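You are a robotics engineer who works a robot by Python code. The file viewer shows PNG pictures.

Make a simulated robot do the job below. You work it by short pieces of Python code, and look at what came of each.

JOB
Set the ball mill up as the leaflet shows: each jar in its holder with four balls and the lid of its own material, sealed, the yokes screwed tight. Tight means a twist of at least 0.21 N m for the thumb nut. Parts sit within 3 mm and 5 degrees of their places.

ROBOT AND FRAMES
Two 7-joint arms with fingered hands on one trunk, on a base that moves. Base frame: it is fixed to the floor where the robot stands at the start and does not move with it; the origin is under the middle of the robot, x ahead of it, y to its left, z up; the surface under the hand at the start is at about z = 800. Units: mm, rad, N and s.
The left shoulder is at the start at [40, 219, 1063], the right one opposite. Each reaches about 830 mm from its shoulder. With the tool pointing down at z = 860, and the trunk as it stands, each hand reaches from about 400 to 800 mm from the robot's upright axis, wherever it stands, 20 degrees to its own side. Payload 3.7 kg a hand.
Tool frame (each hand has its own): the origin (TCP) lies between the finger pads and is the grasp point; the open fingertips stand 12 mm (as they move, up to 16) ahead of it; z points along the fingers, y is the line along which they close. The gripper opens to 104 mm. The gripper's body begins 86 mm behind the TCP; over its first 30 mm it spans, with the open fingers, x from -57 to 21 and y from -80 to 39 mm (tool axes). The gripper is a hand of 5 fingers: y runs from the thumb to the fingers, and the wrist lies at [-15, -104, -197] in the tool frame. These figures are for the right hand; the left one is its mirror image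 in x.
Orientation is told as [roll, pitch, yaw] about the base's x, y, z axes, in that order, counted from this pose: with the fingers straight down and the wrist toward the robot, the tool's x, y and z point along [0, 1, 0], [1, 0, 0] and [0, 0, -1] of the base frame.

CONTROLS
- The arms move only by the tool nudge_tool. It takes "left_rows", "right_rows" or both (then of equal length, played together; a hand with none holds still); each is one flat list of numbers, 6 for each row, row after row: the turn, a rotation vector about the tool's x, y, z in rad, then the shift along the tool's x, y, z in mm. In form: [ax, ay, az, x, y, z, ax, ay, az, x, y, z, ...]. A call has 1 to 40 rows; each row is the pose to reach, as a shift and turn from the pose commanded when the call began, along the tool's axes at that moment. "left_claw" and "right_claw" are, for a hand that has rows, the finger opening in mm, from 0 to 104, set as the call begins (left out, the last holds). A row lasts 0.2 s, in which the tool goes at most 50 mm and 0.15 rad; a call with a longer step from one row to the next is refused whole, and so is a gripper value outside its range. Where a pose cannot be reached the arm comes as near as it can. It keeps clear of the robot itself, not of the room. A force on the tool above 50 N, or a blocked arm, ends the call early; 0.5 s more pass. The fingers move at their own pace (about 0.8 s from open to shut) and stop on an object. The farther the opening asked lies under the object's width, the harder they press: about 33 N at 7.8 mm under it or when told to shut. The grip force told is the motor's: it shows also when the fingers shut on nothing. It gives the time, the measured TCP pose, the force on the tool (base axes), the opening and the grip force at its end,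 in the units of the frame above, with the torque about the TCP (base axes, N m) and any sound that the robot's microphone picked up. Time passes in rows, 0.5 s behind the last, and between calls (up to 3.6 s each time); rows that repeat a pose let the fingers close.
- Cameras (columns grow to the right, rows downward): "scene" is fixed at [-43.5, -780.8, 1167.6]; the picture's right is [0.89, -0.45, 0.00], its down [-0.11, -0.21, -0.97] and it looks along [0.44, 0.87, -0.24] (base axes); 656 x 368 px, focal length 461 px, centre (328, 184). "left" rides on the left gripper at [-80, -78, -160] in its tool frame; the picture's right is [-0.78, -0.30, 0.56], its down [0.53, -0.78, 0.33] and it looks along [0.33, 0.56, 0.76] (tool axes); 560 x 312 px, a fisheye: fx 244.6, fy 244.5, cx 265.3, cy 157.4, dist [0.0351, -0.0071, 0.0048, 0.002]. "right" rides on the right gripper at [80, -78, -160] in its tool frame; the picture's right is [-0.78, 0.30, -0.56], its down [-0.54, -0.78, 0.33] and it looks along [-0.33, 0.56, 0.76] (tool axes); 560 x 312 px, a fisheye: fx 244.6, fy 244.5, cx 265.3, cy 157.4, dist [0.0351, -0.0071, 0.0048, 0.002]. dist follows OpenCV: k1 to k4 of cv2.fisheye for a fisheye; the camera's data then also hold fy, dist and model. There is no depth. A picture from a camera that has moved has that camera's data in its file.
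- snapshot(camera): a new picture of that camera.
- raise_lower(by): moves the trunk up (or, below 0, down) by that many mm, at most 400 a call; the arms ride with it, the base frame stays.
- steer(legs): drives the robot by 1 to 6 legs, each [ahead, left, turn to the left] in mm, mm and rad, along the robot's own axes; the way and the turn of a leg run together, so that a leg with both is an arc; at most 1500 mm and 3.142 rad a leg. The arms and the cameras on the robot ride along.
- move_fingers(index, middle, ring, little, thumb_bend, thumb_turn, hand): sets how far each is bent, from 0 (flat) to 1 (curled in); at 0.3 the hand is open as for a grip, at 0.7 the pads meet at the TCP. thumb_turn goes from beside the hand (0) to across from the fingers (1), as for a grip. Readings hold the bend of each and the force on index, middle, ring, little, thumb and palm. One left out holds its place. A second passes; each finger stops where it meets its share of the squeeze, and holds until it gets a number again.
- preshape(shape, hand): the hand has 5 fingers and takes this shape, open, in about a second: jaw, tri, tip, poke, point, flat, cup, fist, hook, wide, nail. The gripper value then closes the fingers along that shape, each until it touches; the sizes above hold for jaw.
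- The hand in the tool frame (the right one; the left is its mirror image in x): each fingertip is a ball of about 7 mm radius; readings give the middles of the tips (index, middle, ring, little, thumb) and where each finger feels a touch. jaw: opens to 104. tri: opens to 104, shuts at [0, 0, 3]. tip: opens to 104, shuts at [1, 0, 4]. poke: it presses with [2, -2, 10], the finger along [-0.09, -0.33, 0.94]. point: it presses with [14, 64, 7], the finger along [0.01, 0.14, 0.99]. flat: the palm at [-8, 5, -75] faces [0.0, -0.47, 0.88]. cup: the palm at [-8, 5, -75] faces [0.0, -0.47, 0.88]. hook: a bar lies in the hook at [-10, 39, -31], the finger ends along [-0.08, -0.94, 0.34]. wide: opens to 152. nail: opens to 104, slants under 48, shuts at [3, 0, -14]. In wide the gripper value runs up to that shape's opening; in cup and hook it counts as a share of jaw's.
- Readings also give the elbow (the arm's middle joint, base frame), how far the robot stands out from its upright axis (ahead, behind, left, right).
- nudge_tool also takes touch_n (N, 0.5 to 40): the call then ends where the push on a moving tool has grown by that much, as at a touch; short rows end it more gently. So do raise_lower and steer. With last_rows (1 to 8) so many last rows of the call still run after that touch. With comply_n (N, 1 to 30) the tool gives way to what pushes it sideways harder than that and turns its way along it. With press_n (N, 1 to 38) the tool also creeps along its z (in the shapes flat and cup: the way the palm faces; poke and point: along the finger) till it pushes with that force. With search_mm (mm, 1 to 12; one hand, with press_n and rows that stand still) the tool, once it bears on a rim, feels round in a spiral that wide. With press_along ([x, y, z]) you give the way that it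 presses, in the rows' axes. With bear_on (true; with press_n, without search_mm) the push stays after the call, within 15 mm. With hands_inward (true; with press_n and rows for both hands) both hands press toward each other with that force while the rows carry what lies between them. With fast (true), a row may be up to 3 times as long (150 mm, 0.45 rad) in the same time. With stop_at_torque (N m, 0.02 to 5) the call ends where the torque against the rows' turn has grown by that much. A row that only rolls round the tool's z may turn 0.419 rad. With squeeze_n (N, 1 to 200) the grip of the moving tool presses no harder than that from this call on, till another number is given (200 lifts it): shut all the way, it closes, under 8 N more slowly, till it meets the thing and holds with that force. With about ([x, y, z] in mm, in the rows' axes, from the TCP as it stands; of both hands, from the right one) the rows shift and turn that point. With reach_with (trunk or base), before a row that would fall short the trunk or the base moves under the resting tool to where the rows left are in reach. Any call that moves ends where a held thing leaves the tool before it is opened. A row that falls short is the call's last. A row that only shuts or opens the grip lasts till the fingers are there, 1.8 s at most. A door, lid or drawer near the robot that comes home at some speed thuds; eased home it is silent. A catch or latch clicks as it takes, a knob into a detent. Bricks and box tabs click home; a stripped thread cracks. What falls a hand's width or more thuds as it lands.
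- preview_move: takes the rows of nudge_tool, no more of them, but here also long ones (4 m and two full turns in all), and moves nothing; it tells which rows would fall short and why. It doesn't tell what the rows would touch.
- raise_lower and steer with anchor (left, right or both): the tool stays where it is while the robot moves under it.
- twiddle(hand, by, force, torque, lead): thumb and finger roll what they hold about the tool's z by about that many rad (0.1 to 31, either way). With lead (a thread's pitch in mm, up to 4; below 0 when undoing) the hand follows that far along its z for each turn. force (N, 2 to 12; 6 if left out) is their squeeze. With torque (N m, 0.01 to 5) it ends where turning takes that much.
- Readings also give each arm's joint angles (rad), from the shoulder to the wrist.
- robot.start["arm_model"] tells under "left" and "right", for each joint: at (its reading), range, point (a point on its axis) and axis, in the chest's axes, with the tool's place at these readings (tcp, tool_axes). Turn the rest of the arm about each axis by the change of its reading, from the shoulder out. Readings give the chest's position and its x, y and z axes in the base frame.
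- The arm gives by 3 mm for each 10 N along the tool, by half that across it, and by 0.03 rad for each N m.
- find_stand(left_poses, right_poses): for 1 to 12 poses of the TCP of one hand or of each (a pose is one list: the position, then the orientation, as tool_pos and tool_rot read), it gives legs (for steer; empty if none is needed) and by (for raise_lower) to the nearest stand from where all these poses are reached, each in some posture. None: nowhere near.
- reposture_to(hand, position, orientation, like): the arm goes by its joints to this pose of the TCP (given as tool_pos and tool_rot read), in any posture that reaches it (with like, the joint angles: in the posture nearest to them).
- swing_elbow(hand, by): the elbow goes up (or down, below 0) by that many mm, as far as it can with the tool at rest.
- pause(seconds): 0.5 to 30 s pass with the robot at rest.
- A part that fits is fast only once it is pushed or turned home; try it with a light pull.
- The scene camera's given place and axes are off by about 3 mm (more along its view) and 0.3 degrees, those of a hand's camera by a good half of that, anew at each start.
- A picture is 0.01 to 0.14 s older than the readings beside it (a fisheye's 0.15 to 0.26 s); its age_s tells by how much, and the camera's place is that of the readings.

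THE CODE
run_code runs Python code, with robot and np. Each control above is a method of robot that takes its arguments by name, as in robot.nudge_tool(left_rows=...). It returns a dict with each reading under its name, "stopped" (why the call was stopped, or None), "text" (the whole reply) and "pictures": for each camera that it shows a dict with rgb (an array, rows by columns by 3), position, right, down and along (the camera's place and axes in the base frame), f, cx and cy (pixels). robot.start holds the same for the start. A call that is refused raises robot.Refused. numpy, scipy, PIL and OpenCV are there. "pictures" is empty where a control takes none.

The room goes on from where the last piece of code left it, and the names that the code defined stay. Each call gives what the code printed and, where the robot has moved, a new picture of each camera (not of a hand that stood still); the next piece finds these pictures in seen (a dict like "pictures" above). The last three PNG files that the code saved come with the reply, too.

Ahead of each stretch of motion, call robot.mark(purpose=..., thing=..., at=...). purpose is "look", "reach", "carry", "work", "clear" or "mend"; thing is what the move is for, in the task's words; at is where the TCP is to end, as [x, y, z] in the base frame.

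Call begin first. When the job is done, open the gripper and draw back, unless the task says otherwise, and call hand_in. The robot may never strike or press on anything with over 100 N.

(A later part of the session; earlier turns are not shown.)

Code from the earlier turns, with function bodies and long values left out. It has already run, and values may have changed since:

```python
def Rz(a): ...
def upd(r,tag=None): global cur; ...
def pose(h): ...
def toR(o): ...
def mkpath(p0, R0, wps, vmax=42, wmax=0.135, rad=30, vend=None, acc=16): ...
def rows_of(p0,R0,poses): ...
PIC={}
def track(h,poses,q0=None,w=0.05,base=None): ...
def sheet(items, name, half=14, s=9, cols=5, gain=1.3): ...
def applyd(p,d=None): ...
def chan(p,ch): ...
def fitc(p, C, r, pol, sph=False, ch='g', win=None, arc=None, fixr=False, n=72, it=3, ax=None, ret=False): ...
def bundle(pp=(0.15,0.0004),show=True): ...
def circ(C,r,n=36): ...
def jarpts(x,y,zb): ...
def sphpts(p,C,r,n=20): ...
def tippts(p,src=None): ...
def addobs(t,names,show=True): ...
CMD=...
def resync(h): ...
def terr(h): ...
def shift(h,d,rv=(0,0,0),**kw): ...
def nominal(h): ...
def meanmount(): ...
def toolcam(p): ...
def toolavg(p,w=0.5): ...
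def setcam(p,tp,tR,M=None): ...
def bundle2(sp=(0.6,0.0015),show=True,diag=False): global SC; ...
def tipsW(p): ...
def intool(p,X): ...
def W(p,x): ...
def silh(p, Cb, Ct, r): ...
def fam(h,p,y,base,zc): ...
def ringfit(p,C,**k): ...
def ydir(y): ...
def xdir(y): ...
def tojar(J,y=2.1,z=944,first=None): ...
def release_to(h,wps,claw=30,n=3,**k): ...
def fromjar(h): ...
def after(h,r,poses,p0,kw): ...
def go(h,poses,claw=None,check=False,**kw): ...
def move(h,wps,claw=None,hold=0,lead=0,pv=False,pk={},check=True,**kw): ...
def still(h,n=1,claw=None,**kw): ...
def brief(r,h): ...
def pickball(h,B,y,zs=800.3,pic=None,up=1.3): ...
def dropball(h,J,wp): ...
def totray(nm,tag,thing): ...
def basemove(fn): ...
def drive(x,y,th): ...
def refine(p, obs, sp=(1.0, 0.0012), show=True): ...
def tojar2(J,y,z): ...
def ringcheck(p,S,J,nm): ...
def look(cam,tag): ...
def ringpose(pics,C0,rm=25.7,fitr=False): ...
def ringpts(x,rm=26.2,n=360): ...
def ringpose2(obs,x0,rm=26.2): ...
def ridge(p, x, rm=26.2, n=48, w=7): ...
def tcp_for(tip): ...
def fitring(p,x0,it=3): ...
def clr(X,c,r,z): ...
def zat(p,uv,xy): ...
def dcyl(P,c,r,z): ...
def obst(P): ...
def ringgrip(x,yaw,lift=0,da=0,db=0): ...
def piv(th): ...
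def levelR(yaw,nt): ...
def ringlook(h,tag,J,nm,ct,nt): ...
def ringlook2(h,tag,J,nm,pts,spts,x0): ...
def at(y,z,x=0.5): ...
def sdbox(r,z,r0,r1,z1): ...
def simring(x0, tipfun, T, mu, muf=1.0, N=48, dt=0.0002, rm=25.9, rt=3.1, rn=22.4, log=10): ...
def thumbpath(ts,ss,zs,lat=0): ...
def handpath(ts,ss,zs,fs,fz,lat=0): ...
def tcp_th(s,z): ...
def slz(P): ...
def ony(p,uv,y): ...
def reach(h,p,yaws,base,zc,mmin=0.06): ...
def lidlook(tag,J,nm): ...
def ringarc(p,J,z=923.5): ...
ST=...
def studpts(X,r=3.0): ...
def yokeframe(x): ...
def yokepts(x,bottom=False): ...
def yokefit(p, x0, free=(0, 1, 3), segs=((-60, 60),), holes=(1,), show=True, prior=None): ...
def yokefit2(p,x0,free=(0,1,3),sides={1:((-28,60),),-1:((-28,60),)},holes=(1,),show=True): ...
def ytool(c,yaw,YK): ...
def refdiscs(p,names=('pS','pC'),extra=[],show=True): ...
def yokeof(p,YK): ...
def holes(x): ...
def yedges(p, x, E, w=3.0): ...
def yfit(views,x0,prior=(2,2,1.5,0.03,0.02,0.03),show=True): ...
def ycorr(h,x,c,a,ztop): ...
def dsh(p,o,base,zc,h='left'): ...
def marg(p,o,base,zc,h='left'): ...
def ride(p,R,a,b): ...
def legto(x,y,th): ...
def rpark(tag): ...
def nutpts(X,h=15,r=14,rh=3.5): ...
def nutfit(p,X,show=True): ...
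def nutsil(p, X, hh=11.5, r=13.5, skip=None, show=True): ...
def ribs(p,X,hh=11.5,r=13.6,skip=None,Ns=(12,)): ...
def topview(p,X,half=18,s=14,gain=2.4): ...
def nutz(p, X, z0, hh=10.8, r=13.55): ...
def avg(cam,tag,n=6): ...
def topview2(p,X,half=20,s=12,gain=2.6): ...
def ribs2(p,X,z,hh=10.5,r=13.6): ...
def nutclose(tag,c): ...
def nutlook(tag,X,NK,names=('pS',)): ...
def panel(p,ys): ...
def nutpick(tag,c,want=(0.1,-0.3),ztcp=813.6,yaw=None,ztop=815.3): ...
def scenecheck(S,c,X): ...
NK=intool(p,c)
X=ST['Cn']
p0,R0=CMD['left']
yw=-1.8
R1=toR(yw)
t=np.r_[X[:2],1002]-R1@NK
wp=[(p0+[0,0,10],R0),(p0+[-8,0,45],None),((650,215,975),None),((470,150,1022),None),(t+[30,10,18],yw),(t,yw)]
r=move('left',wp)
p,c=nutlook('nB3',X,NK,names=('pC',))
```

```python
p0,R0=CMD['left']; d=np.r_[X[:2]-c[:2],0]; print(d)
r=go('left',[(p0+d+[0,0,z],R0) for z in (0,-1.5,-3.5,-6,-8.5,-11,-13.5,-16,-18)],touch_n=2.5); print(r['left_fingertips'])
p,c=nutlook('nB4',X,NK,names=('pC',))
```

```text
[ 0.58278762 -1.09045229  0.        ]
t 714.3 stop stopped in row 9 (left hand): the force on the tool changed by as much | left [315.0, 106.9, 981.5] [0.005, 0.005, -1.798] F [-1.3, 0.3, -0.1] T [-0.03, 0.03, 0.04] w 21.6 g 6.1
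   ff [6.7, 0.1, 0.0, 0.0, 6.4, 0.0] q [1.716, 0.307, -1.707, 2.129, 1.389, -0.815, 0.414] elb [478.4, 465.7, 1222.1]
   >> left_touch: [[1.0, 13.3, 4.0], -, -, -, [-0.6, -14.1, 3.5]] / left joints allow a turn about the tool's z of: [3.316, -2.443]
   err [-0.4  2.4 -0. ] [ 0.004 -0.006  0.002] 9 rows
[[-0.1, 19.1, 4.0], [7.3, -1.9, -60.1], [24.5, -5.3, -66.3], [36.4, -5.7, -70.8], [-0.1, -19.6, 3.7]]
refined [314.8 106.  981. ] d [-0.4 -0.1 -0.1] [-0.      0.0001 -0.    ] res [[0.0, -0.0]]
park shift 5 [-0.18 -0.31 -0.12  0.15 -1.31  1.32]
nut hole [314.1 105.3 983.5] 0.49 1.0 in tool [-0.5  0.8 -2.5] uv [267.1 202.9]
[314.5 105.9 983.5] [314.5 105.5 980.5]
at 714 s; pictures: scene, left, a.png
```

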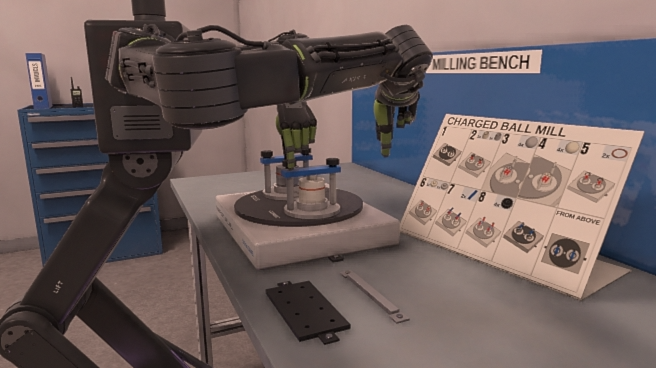

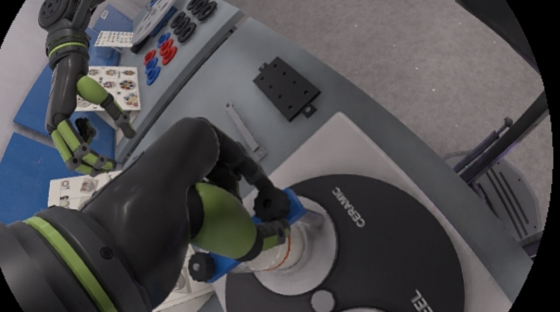

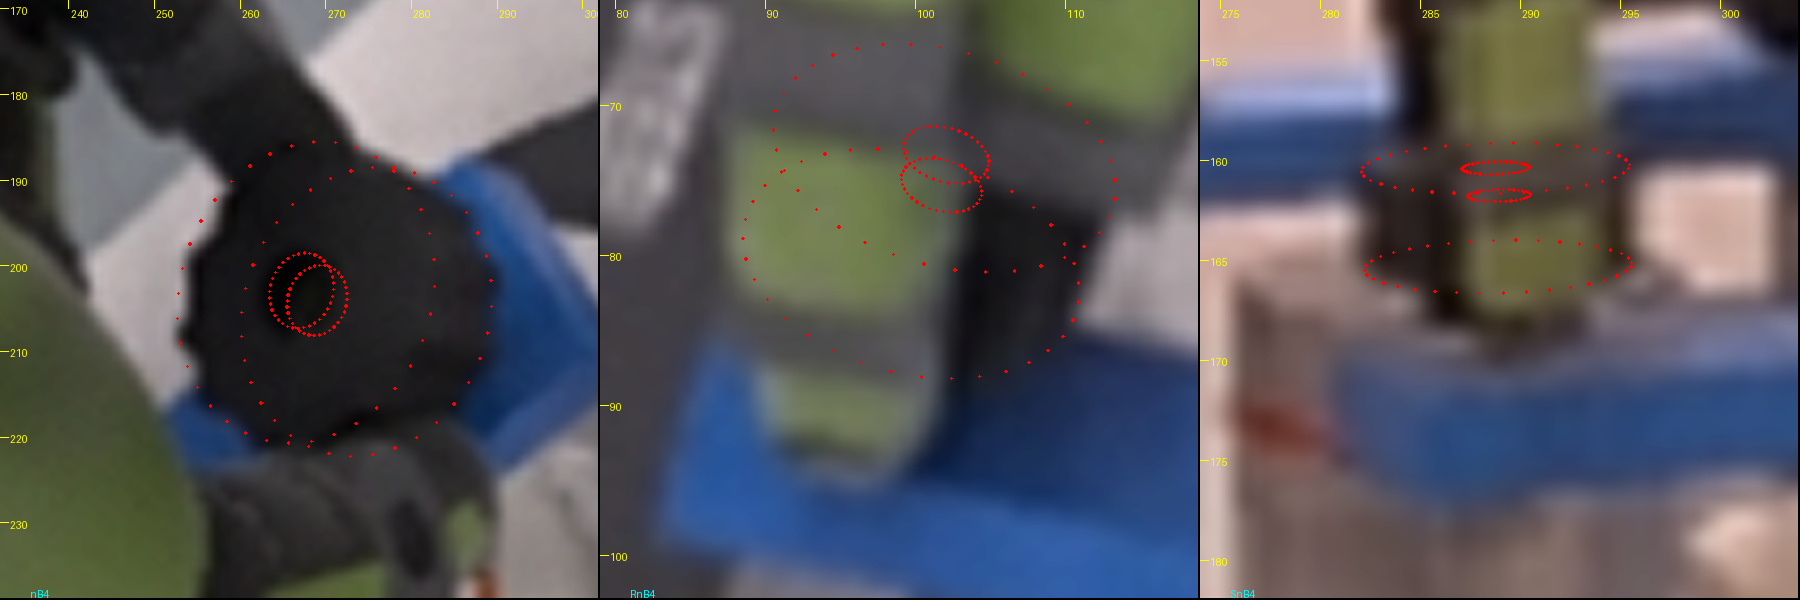

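```python
robot.mark(purpose='work',thing='thumb nut',at=[float(X[0]),float(X[1]),976.0])
p0,R0=CMD['left']; r=go('left',[(p0+[-0.3,-0.8,0],R0)]*4,press_n=3)
r=robot.twiddle(hand='left',by=22,force=7,torque=0.07,lead=1.6); upd(r); brief(r,'left'); resync('left'); print(r['left_fingertips'], r.get('fingers rolled'), r.get('strokes'))
p=refdiscs(avg('left','nB5'),names=('pC',)); print(nutz(p,X,978),ribs2(p,X,977.5))
Rq=rpark('RnB5'); S=look('scene','SnB5'); c=np.r_[X[:2],977.5]; P=np.vstack([nutpts(c,10.5),circ(X,3.3)])
sheet([('nB5',c,'',P,35),('RnB5',c,'',P,20),('SnB5',c,'',P,15)],'a.png',half=30,s=10,cols=3,gain=1.4)
```

```text
t 715.3 stop  | left [315.7, 105.7, 979.4] [0.005, 0.004, -1.798] F [-1.6, 0.9, 2.8] T [0.04, 0.0, 0.0] w 22.6 g 6.2
   ff [6.4, 0.0, 0.1, 0.0, 7.2, 0.0] q [1.712, 0.305, -1.709, 2.126, 1.386, -0.815, 0.414] elb [482.6, 463.5, 1222.9]
   >> left_mean force: [-2.12, 1.99, 3.03] / left_touch: [[0.8, 13.4, 3.3], -, -, -, [-0.2, -14.0, 3.0]] / left joints allow a turn about the tool's z of: [3.316, -2.443]
   err [ 0.6  2.  -2.1] [ 0.003 -0.006  0.002] 4 rows
t 774.6 stop  | left [316.6, 104.5, 975.4] [0.005, 0.005, -1.798] F [-1.1, -0.5, -0.3] T [0.01, -0.02, 0.02] w 20.2 g 0.1
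   ff [0.0, 0.0, 0.0, 0.0, 0.1, 0.1] q [1.702, 0.304, -1.717, 2.126, 1.368, -0.812, 0.415] elb [480.4, 465.8, 1221.6]
   >> fingers rolled: 18.71 / strokes: 30
[[-9.2, 20.1, 5.5], [7.3, -3.1, -51.0], [25.3, -5.9, -60.0], [37.0, -7.2, -64.8], [10.7, -20.6, 3.8]] 18.71 30
refined [315.5 105.3 974.9] d [-0.8  0.2 -0.4] [0.     0.0001 0.    ] res [[0.0, -0.0]]
(977.57, [(24, 1.15), (19, -2.42)]) (0.51, 0.193)
park shift 6 [-0.11 -0.02  0.64 -1.12 -0.2   0.35]
at 775 s; pictures: scene, left, a.png
```

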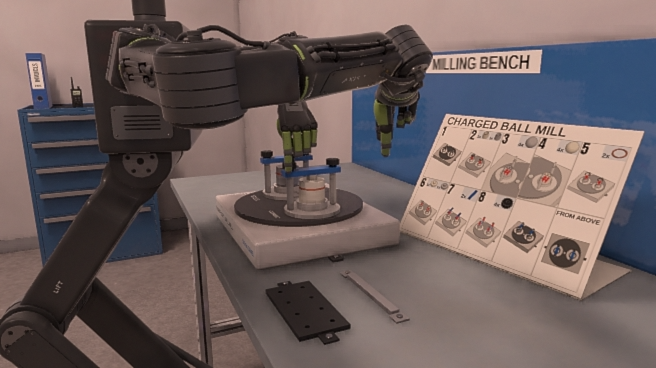

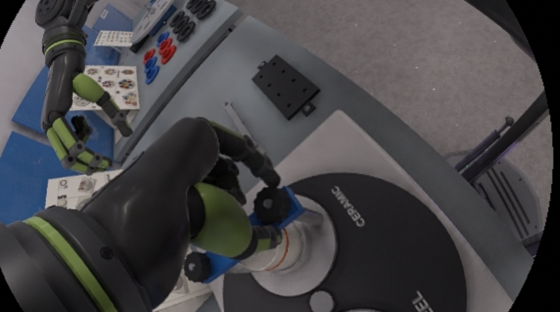

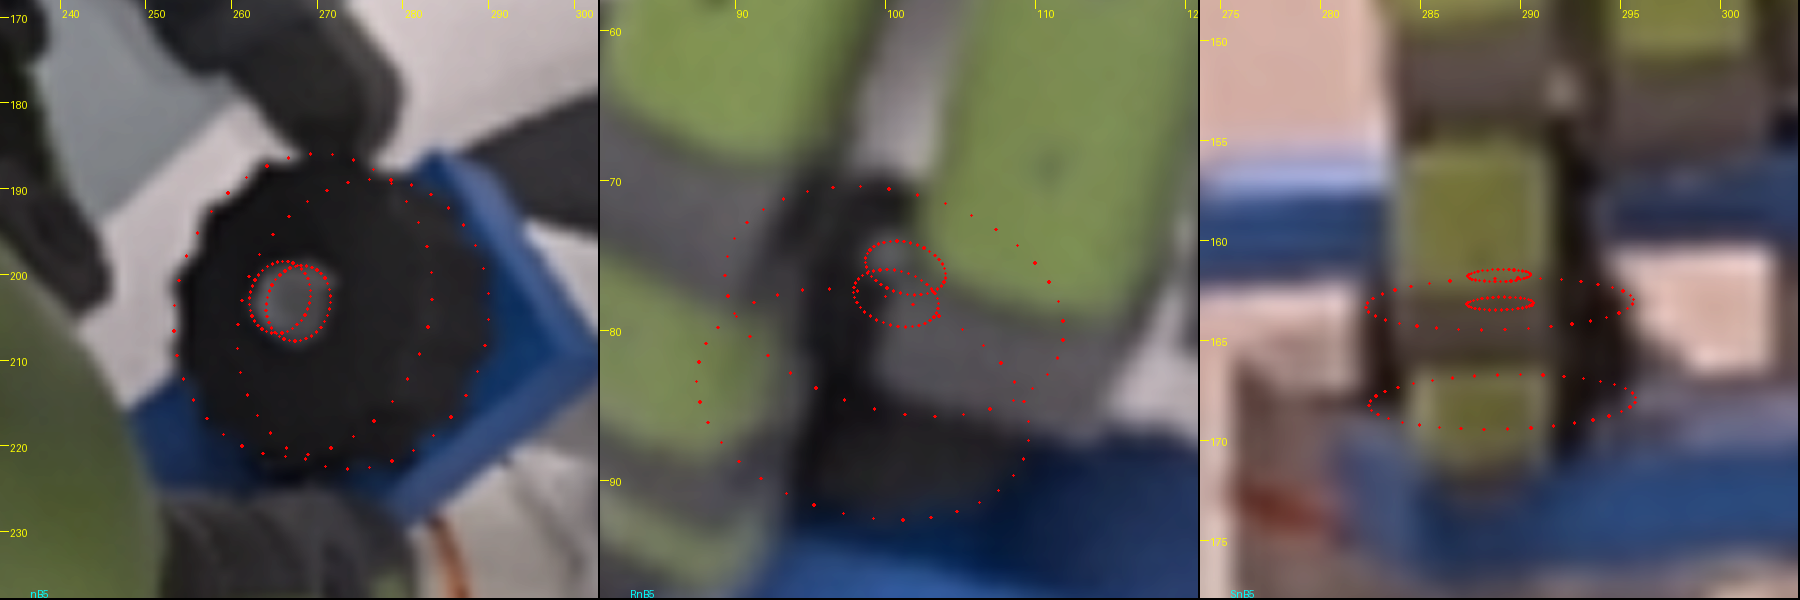

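```python
r=robot.twiddle(hand='left',by=5,force=7,torque=0.07,lead=1.6); upd(r); brief(r,'left'); resync('left'); print(r['left_fingertips'], r.get('fingers rolled'), r.get('strokes'))
p=refdiscs(avg('left','nB6'),names=('pC',)); print(nutz(p,X,978),ribs2(p,X,977.5))
Rq=rpark('RnB6'); S=look('scene','SnB6'); c=np.r_[X[:2],977.5]; P=np.vstack([nutpts(c,10.5),circ(X,3.3)])
sheet([('nB6',c,'',P,35),('RnB6',c,'',P,20),('SnB6',c,'',P,15)],'a.png',half=30,s=10,cols=3,gain=1.4)
```

```text
t 781.7 stop the twist at the wrist rose to the torque asked for | left [316.5, 104.4, 975.5] [0.005, 0.005, -1.798] F [-0.1, 0.5, -0.2] T [0.01, 0.0, 0.0] w 24.5 g 0.1
   ff [0.0, 0.1, 0.0, 0.0, 0.0, 0.0] q [1.702, 0.304, -1.717, 2.126, 1.368, -0.812, 0.415] elb [480.4, 465.8, 1221.6]
   >> left_mean force: [-0.11, 0.41, 0.14] / fingers rolled: 1.309 / strokes: 2
[[-10.3, 20.9, 3.9], [8.9, -3.5, -46.0], [25.2, -5.6, -54.7], [36.1, -7.6, -61.3], [10.8, -21.5, 4.2]] 1.309 2
refined [315.3 105.2 974.9] d [-0.9  0.1 -0.4] [0.     0.0001 0.    ] res [[0.0, -0.0]]
(977.31, [(24, 0.65), (19, -2.42)]) (0.47, 0.129)
park shift 6 [-0.47 -0.01  0.85 -1.5  -0.6  -0.02]
at 782 s; pictures: scene, a.png
```

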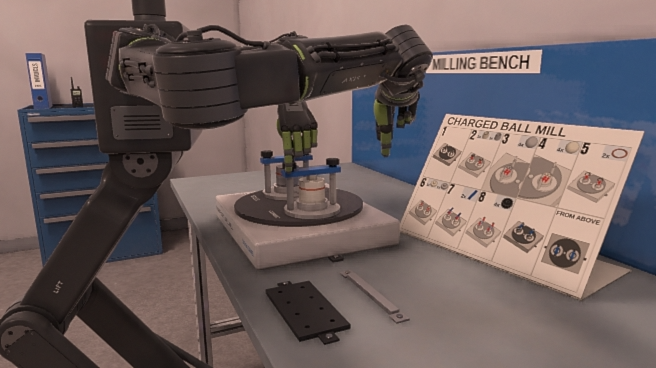

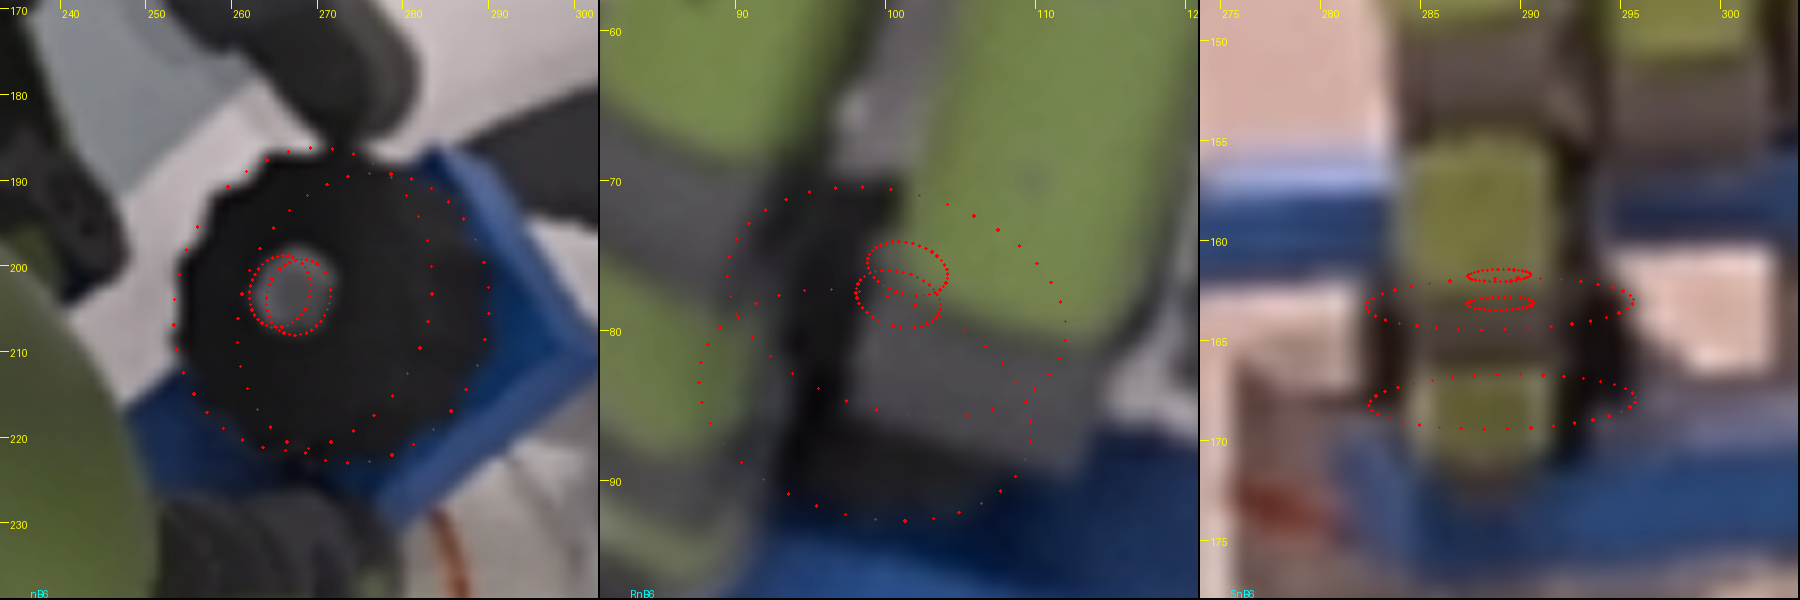

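```python
for i in range(4):
    r=robot.snapshot(camera='left'); print({k:v for k,v in r.items() if k in('time_s','left_torque','left_wrist_force','left_tool_pos')})
print(r.keys())
```

```text
{}
{}
{}
{}
dict_keys(['stopped', 'text', 'taken', 'pictures'])
at 782 s; pictures: none, as the robot has not moved
```

```python
X=ST['Cn']; p0,R0=CMD['left']; OFF=np.array([1.1,-0.8,0.6])
robot.mark(purpose='reach',thing='thumb nut',at=[float(X[0]),float(X[1]),976.5])
yw=-1.70
r=move('left',[(p0+[0,0,14],R0),(np.r_[X[:2]+OFF[:2],1003],yw)],claw=40,lead=1)
r=robot.preshape(shape='tri',hand='left'); upd(r); brief(r,'left'); print(r['left_fingertips'])
p=refdiscs(avg('left','t0'),names=('pC',)); print(nutz(p,X,978),ribs2(p,X,977.5)); c=np.r_[X[:2],977.5]; print(intool(p,c).round(1))
sheet([('t0',c,'',np.vstack([nutpts(c,10.5),circ(X,3.3)]),30)],'a.png',half=30,s=12,gain=1.8)
```

```text
t 783.7 stop  | left [314.6, 105.5, 1002.0] [0.001, -0.002, -1.699] F [-0.1, 0.2, -0.1] T [0.0, 0.03, -0.01] w 38.5 g 0.2
   ff [0.1, 0.0, 0.0, 0.0, 0.0, 0.0] q [1.756, 0.309, -1.665, 2.161, 1.361, -0.867, 0.569] elb [477.0, 466.8, 1238.5]
   >> left joints allow a turn about the tool's z of: [3.316, -2.443]
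   err [-1.   0.8 -1. ] [-0.002 -0.001  0.001] 5 rows
t 784.6 stop  | left [314.6, 105.5, 1001.7] [0.0, -0.001, -1.701] F [0.4, -0.4, -0.1] T [0.01, 0.02, 0.04] w 96.0 g 0.0
   ff [0.0, 0.0, 0.0, 0.0, 0.0, 0.1] q [1.756, 0.309, -1.665, 2.159, 1.361, -0.867, 0.567] elb [477.0, 466.8, 1238.5]
[[-7.7, 55.3, 4.1], [9.1, 52.2, 4.1], [25.4, -6.8, -54.8], [36.2, -7.9, -61.0], [0.0, -58.6, 2.3]]
refined [ 314.7  105.5 1001.6] d [-0.1  0.3 -0.1] [0.0001 0.     0.    ] res [[0.0, 0.0]]
(977.43, [(24, 0.94), (19, -1.57)]) (0.61, 0.142)
[-0.2 -0.  24.1]
at 785 s; pictures: scene, left, a.png
```

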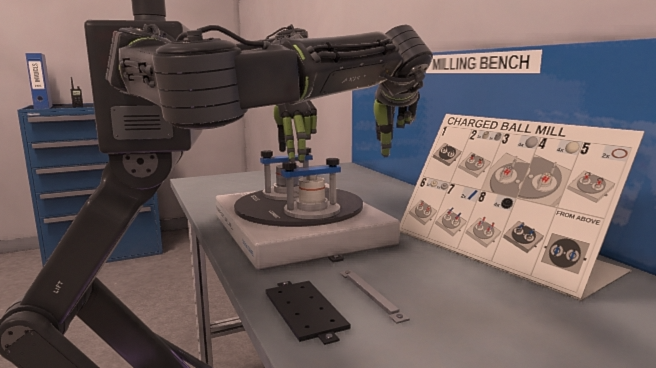

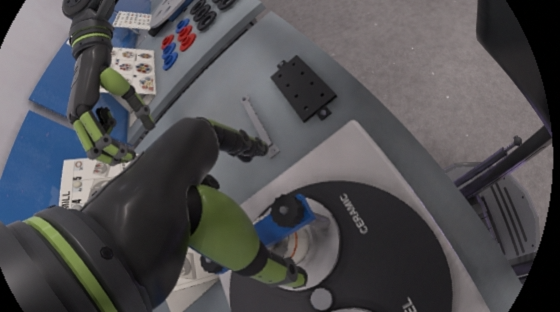

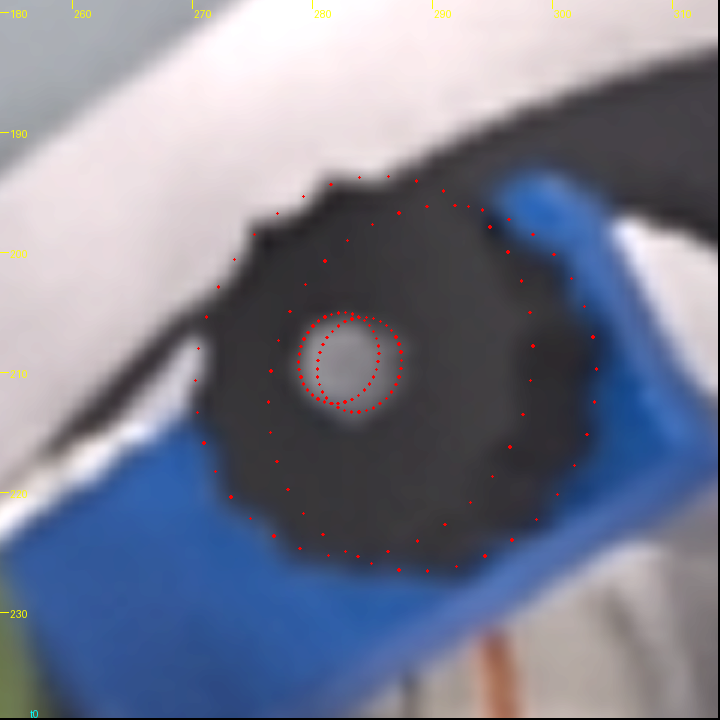

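```python
p0,R0=CMD['left']; dz=976.3-1001.6
r=go('left',[(p0+[0,0,dz*k],R0) for k in (0.05,0.22,0.42,0.62,0.8,0.93,1.0)],claw=40,touch_n=3,squeeze_n=26); print(r['left_fingertips'])
p=refdiscs(avg('left','t1'),names=('pC',)); print(nutz(p,X,978),ribs2(p,X,977.5)); print(intool(p,c).round(1))
sheet([('t1',c,'',np.vstack([nutpts(c,10.5),circ(X,3.3)]),35)],'a.png',half=35,s=10,gain=1.8)
```

```text
t 789.0 stop  | left [314.5, 104.0, 976.0] [0.0, -0.001, -1.701] F [0.4, 0.0, -0.1] T [0.0, 0.01, 0.01] w 39.8 g 0.1
   ff [0.0, 0.1, 0.0, 0.0, 0.1, 0.0] q [1.7, 0.3, -1.71, 2.157, 1.271, -0.85, 0.59] elb [481.2, 463.7, 1216.9]
   >> left joints allow a turn about the tool's z of: [3.491, -2.443]
   err [-1.1 -0.7 -1.7] [-0.001  0.    -0.001] 7 rows
[[-8.6, 27.0, 4.4], [9.4, 27.5, 4.4], [25.2, -7.0, -56.5], [35.6, -8.4, -61.8], [0.1, -28.6, 3.8]]
refined [315.2 104.9 976.1] d [ 0.2  0.7 -0.1] [ 0.0001 -0.      0.    ] res [[0.0, 0.0]]
(977.29, [(24, 1.06), (19, -1.86)]) (0.48, 0.109)
[-0.8 -0.5 -1.4]
at 789 s; pictures: scene, left, a.png
```

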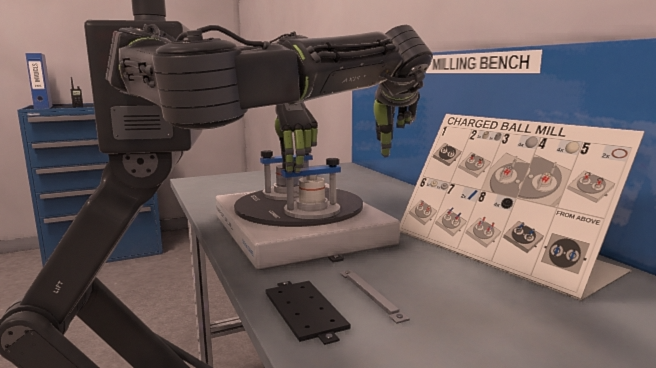

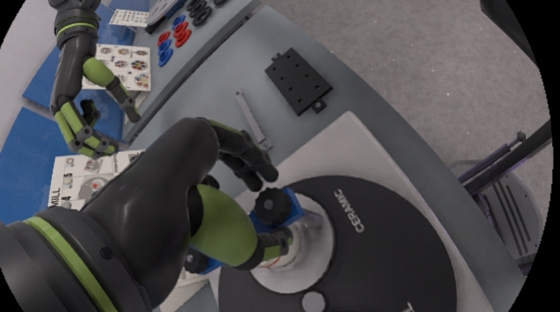

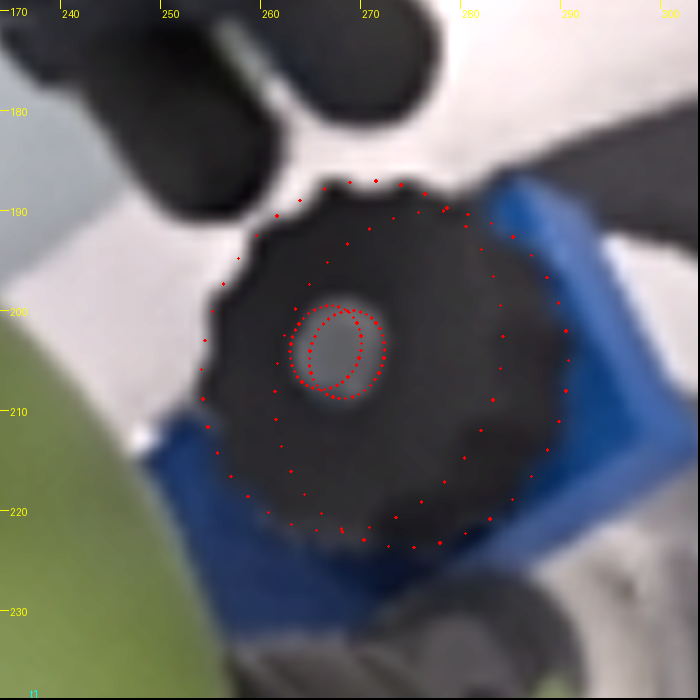

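```python
def twist(r,k,h='left'):
    # clockwise twist on the nut; k: nut axis in the tool frame
    F=np.array(r.get(h+'_mean force',r[h+'_wrist_force']),float); F1=np.array(r[h+'_wrist_force'],float); T=np.array(r[h+'_torque'],float); R=pose(h)[1]
    d=-(R@np.array([k[0],k[1],0]))/1000; M=T[2]+d[0]*F[1]-d[1]*F[0]
    print('   twist %.3f'%M,'F tool',(R.T@F).round(1),'T tool',(R.T@T).round(2),'tips',r[h+'_fingertips'][:2],r[h+'_fingertips'][4]); return M
r=still('left',3,claw=5,squeeze_n=26); twist(r,(-0.8,-0.5))
p=refdiscs(avg('left','t2'),names=('pC',)); print(nutz(p,X,978),ribs2(p,X,977.5)); print(intool(p,c).round(1))
sheet([('t2',c,'',np.vstack([nutpts(c,10.5),circ(X,3.3)]),35)],'a.png',half=35,s=10,gain=1.8)
```

```text
t 790.4 stop  | left [314.4, 105.6, 975.4] [0.0, -0.001, -1.701] F [1.0, 3.2, -0.1] T [0.01, 0.0, -0.05] w 19.8 g 25.8
   ff [10.5, 12.5, 0.0, 0.0, 24.4, 0.0] q [1.7, 0.3, -1.71, 2.159, 1.271, -0.85, 0.592] elb [481.2, 463.7, 1216.9]
   >> left_mean force: [0.01, 1.47, 0.22] / left_touch: [[-5.3, 12.6, 3.0], [6.9, 12.9, 2.8], -, -, [0.0, -14.1, 2.7]] / left joints allow a turn about the tool's z of: [3.491, -2.443]
   err [-1.2  0.9 -2.3] [-0.001  0.    -0.001] 3 rows
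   twist -0.049 F tool [-0.2 -1.5 -0.2] T tool [ 0.01 -0.    0.05] tips [[-9.2, 15.4, 3.3], [8.2, 17.5, 3.2]] [-1.4, -19.3, 3.1]
refined [314.9 105.9 975.7] d [0.4 0.5 0. ] [ 0.0001 -0.0001  0.    ] res [[-0.0, 0.0]]
(976.99, [(24, 0.94), (19, -1.54)]) (0.65, 0.124)
[-0.4  0.4 -1.8]
at 790 s; pictures: scene, left, a.png
```

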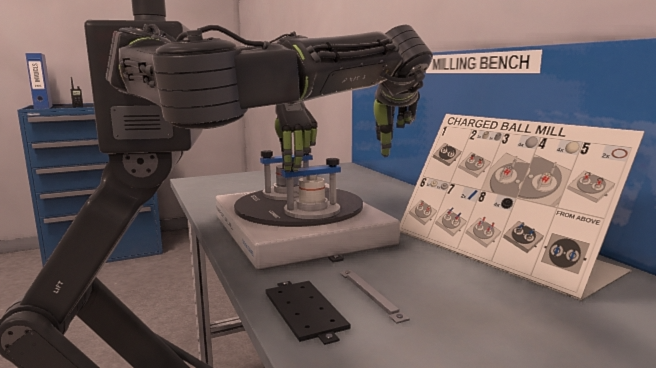

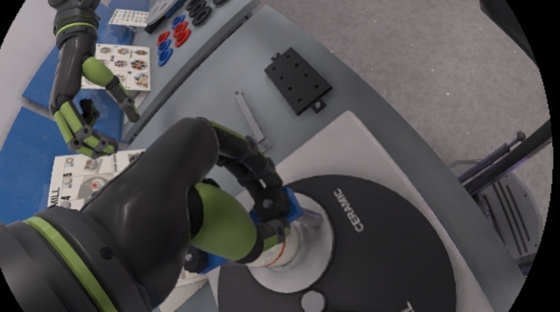

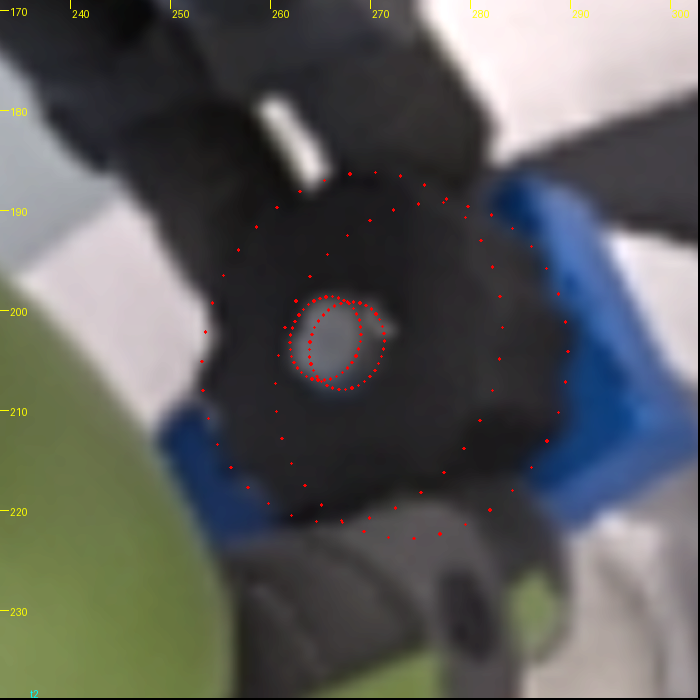

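```python
robot.mark(purpose='work',thing='thumb nut',at=[float(X[0])+8,float(X[1])-1,976.0])
G0=CMD['left']; p0,R0=G0
def tstep(tag,X,names=('pC',),pic=True):
    p=refdiscs(avg('left',tag,4),names=names,show=False); c=np.r_[X[:2],977.4]; k=intool(p,c); print('   nut in tool',k.round(1),'ribs',ribs2(p,X,977.4))
    if pic: sheet([(tag,c,'',np.vstack([nutpts(c,10.5),circ(X,3.3)]),35)],'a.png',half=35,s=10,gain=1.8)
    return k
r=go('left',[(p0+R0[:,0]*s,R0) for s in (1.5,3,4.2,5,5,5)],touch_n=15)
k=tstep('t3',X); twist(r,k)
```

```text
t 791.8 stop  | left [315.4, 106.3, 976.3] [-0.004, -0.001, -1.704] F [-5.8, 2.3, -0.1] T [-0.03, 0.04, -0.03] w 19.4 g 25.5
   ff [13.4, 11.3, 0.0, 0.0, 23.5, 0.0] q [1.696, 0.309, -1.71, 2.154, 1.283, -0.841, 0.571] elb [482.6, 466.2, 1219.9]
   >> left_mean force: [-5.78, 1.99, -0.25] / left_touch: [[-6.9, 14.4, 3.8], [6.1, 13.1, 3.7], -, -, [-1.3, -13.8, 2.9]] / left joints allow a turn about the tool's z of: [3.316, -2.443]
   err [-5.2  2.2 -1.4] [-0.     0.004 -0.004] 6 rows
   nut in tool [-1.1  0.4 -1.7] ribs (0.52, 0.125)
   twist -0.026 F tool [-6.  -1.2  0.3] T tool [-0.03 -0.04  0.03] tips [[-8.9, 16.6, 4.4], [8.8, 16.5, 3.9]] [-0.7, -17.9, 3.3]
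at 792 s; pictures: scene, a.png
```

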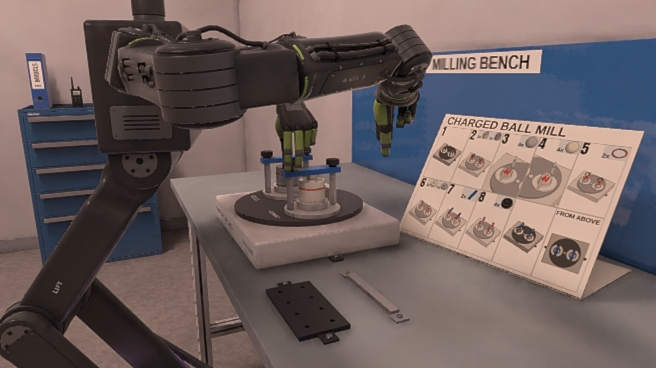

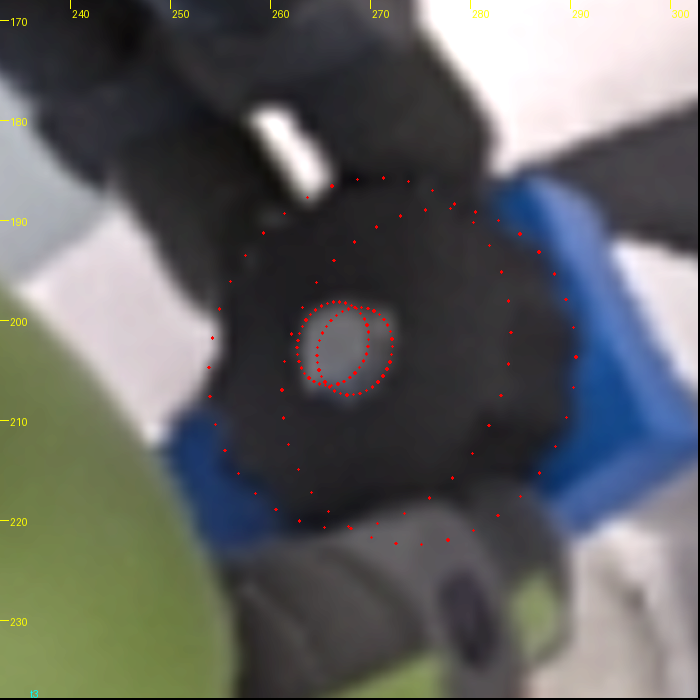

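```python
def gpose(s,a): return (G0[0]+G0[1][:,0]*s,Rz(-a)@G0[1])
r=go('left',[gpose(5,a) for a in (0.04,0.08,0.12,0.15,0.15,0.15)],stop_at_torque=0.3)
k=tstep('t4',X); twist(r,k)
```

```text
t 793.1 stop  | left [316.1, 105.6, 976.3] [-0.008, -0.005, -1.85] F [-6.7, 0.5, -0.6] T [0.01, -0.01, 0.06] w 20.0 g 26.8
   ff [12.3, 12.1, 0.0, 0.0, 23.8, 0.0] q [1.709, 0.318, -1.717, 2.101, 1.459, -0.782, 0.293] elb [479.8, 468.7, 1216.0]
   >> left_mean force: [-6.76, 1.08, 0.31] / left_touch: [[-7.3, 14.8, 3.0], [6.4, 13.7, 3.7], -, -, [-2.8, -13.7, 3.2]] / left joints allow a turn about the tool's z of: [3.316, -2.618]
   err [-4.5  1.5 -1.4] [-0.003  0.009 -0.   ] 6 rows
   nut in tool [-2.2  1.  -1.6] ribs (0.57, 0.127)
   twist 0.065 F tool [-6.8  0.8 -0.3] T tool [ 0.01  0.01 -0.06] tips [[-8.9, 17.7, 2.9], [9.5, 16.0, 3.9]] [-3.8, -18.3, 3.1]
at 793 s; pictures: scene, left, a.png
```

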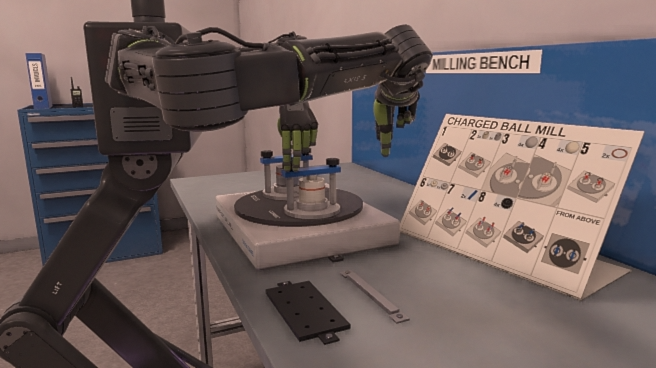

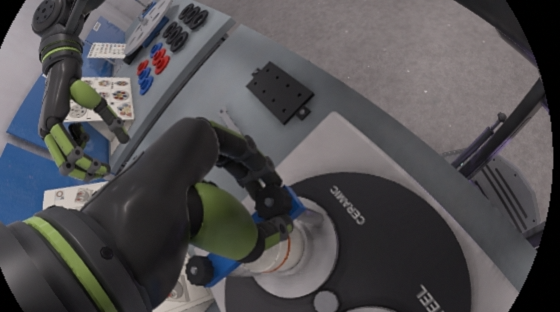

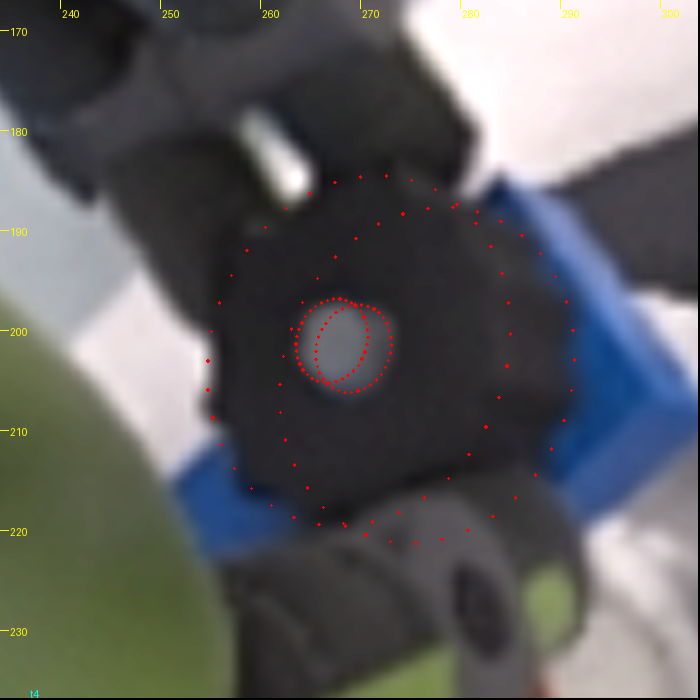

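```python
r=go('left',[gpose(5,a) for a in (0.19,0.23,0.27,0.31,0.33,0.33,0.33)],stop_at_torque=0.24)
k=tstep('t5',X); twist(r,k)
```

```text
t 794.8 stop  | left [316.0, 105.1, 976.3] [-0.003, -0.008, -2.03] F [-7.1, 1.5, 0.2] T [0.01, 0.03, 0.15] w 18.9 g 26.1
   ff [10.8, 14.4, 0.0, 0.0, 25.2, 0.0] q [1.667, 0.316, -1.682, 2.035, 1.642, -0.803, -0.038] elb [478.8, 466.7, 1203.9]
   >> left_mean force: [-6.85, 0.18, 0.05] / left_touch: [[-8.3, 14.1, 4.5], [6.2, 13.2, 4.0], -, -, [-0.7, -13.7, 3.4]] / left joints allow a turn about the tool's z of: [3.142, -2.793]
   err [-4.6  1.  -1.4] [-0.006  0.006 -0.   ] 7 rows
   nut in tool [-2.   1.  -1.7] ribs (0.36, -0.082)
   twist 0.151 F tool [-6.2  2.9 -0. ] T tool [-0.   -0.03 -0.15] tips [[-10.4, 18.2, 4.8], [7.4, 16.8, 3.7]] [-1.4, -17.8, 2.6]
at 795 s; pictures: scene, left, a.png
```

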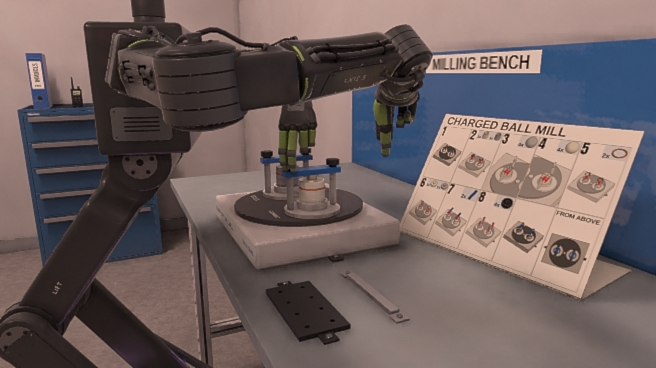

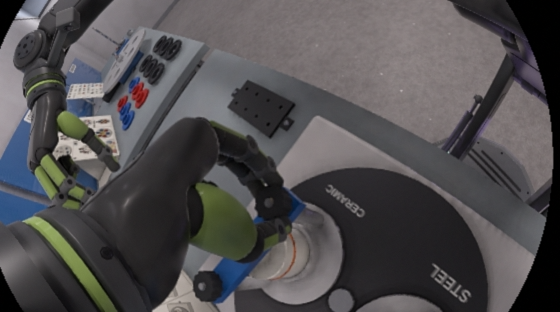

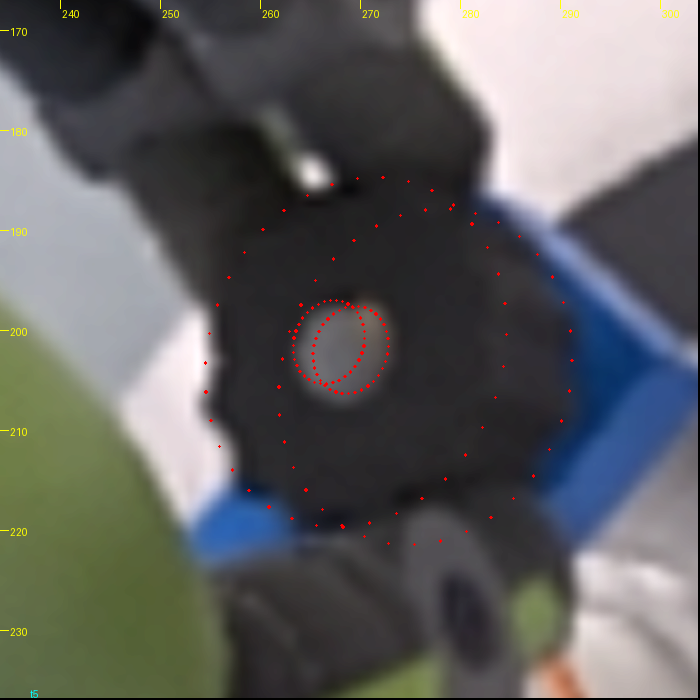

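```python
r=go('left',[gpose(5,a) for a in (0.38,0.43,0.48,0.53,0.57,0.58,0.58,0.58)],stop_at_torque=0.17)
k=tstep('t6',X); twist(r,k)
```

```text
t 797.3 stop  | left [316.4, 104.7, 976.4] [-0.006, -0.003, -2.274] F [-6.3, 0.5, -0.1] T [-0.06, 0.04, 0.3] w 18.2 g 26.4
   ff [10.9, 15.5, 0.1, 0.1, 25.3, 0.0] q [1.606, 0.284, -1.621, 1.929, 1.848, -0.916, -0.433] elb [481.8, 455.2, 1188.3]
   >> left_mean force: [-6.79, 0.03, 0.09] / left_touch: [[-8.1, 13.8, 3.5], [6.2, 13.5, 3.6], -, -, [-0.8, -13.0, 2.9]] / left joints allow a turn about the tool's z of: [2.793, -2.967]
   err [-4.2  0.6 -1.3] [0.002 0.007 0.006] 8 rows
   nut in tool [-2.   1.4 -1. ] ribs (0.47, 0.197)
   twist 0.299 F tool [-5.2  4.4 -0. ] T tool [-0.07  0.01 -0.3 ] tips [[-10.4, 18.2, 4.8], [7.4, 16.8, 3.7]] [-1.4, -17.8, 2.6]
at 797 s; pictures: scene, left, a.png
```

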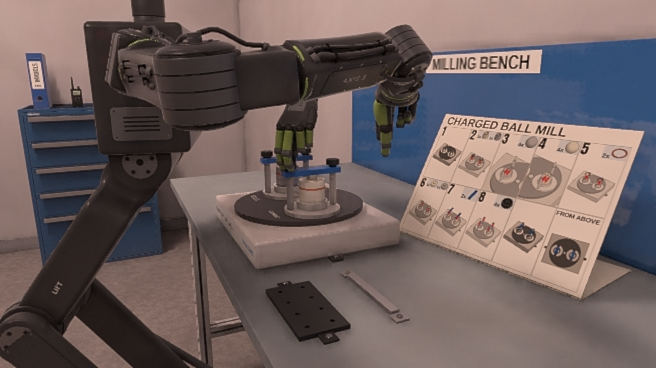

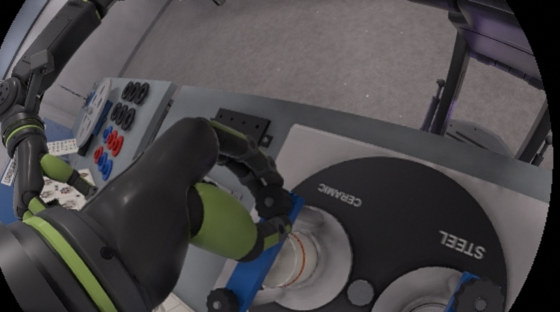

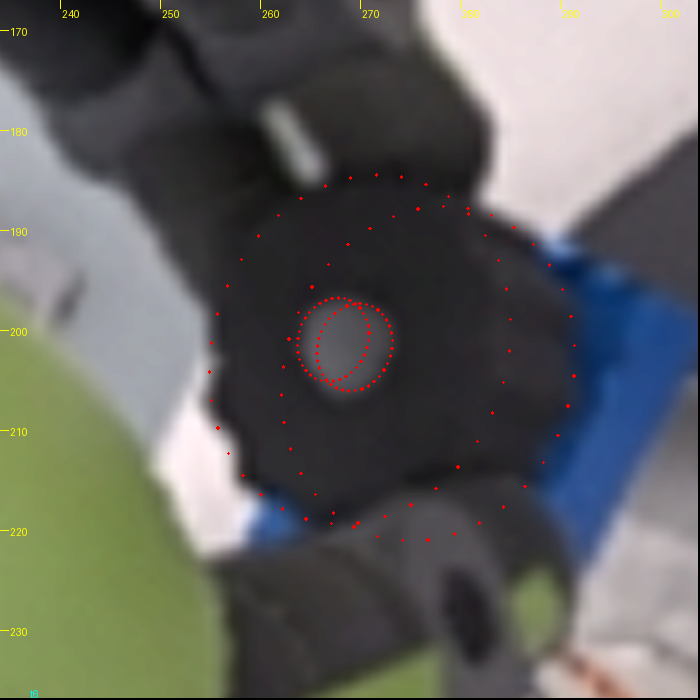

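```python
TQ={'Cn':0.30}
def tohover(name,yw,names,via=[],pv=False):
    X=ST[name]; p0,R0=CMD['left']; pm=pose('left')[0]; a=np.r_[(p0[:2]*0.2+pm[:2]*0.8),p0[2]]
    wp=[(a+[0,0,16],R0),(np.r_[a[:2]*0.88+X[:2]*0.12,1008],None)]+via+[(np.r_[a[:2]*0.12+X[:2]*0.88,1008],None),(np.r_[X[:2],998],yw)]
    ps=[(a,R0)]*2+mkpath(a,R0,wp)
    if pv:
        print(robot.preview_move(left_rows=rows_of(p0,R0,ps))['text']); tr=track('left',ps+[(np.r_[X[:2],976],toR(yw))]+[(np.r_[X[:2],976],toR(yw-d)) for d in (0.2,0.4,0.6,0.75)]); print([ (o[0].round(2),round(o[1],1)) for o in (tr[-5],tr[-1])]); return
    robot.mark(purpose='reach',thing='thumb nut',at=[float(X[0]),float(X[1]),976.3])
    r=go('left',ps,claw=42,check=True)
    p=refdiscs(avg('left','h'+name),names=names); c=np.r_[X[:2],977.4]; print(nutz(p,X,978),ribs2(p,X,977.5),intool(p,c).round(1))
    sheet([('h'+name,c,'',np.vstack([nutpts(c,10.5),circ(X,3.3)]),30)],'a.png',half=30,s=12,gain=1.8); return p
tohover('Cf',-1.7,('pC',),pv=True)
p=tohover('Cf',-1.7,('pC',))
```

```text
every row is in reach
left fingertips at the last pose, as now bent (base frame): [[402.0, 86.0, 993.0], [418.0, 84.0, 993.0], [439.0, 103.0, 1063.0], [451.0, 103.0, 1068.0], [414.0, 120.0, 994.0]]
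[(array([ 1.56,  0.41, -1.58,  1.89,  1.5 , -0.92,  0.09]), 0.0), (array([ 1.45,  0.26, -1.43,  1.53,  1.96, -1.28, -0.95]), 0.0)]
t 799.8 stop  | left [413.6, 101.6, 997.8] [0.0, -0.001, -1.699] F [0.7, 0.3, 0.1] T [-0.01, 0.03, -0.02] w 42.5 g 0.0
   ff [0.0, 0.0, 0.0, 0.0, 0.0, 0.1] q [1.737, 0.4, -1.707, 1.899, 1.63, -0.808, 0.101] elb [480.2, 494.4, 1224.4]
   >> left joints allow a turn about the tool's z of: [2.967, -2.967]
   err [-0.9  0.3 -0.2] [-0.001  0.     0.001] 10 rows
refined [413.9 102.8 996.9] d [-0.7  0.3 -0.2] [ 0.0001  0.0001 -0.    ] res [[0.0, -0.0]]
(977.96, [(24, 1.31), (19, -1.38)]) (0.49, 0.082) [ 0.8  1.4 19.5]
at 800 s; pictures: scene, left, a.png
```

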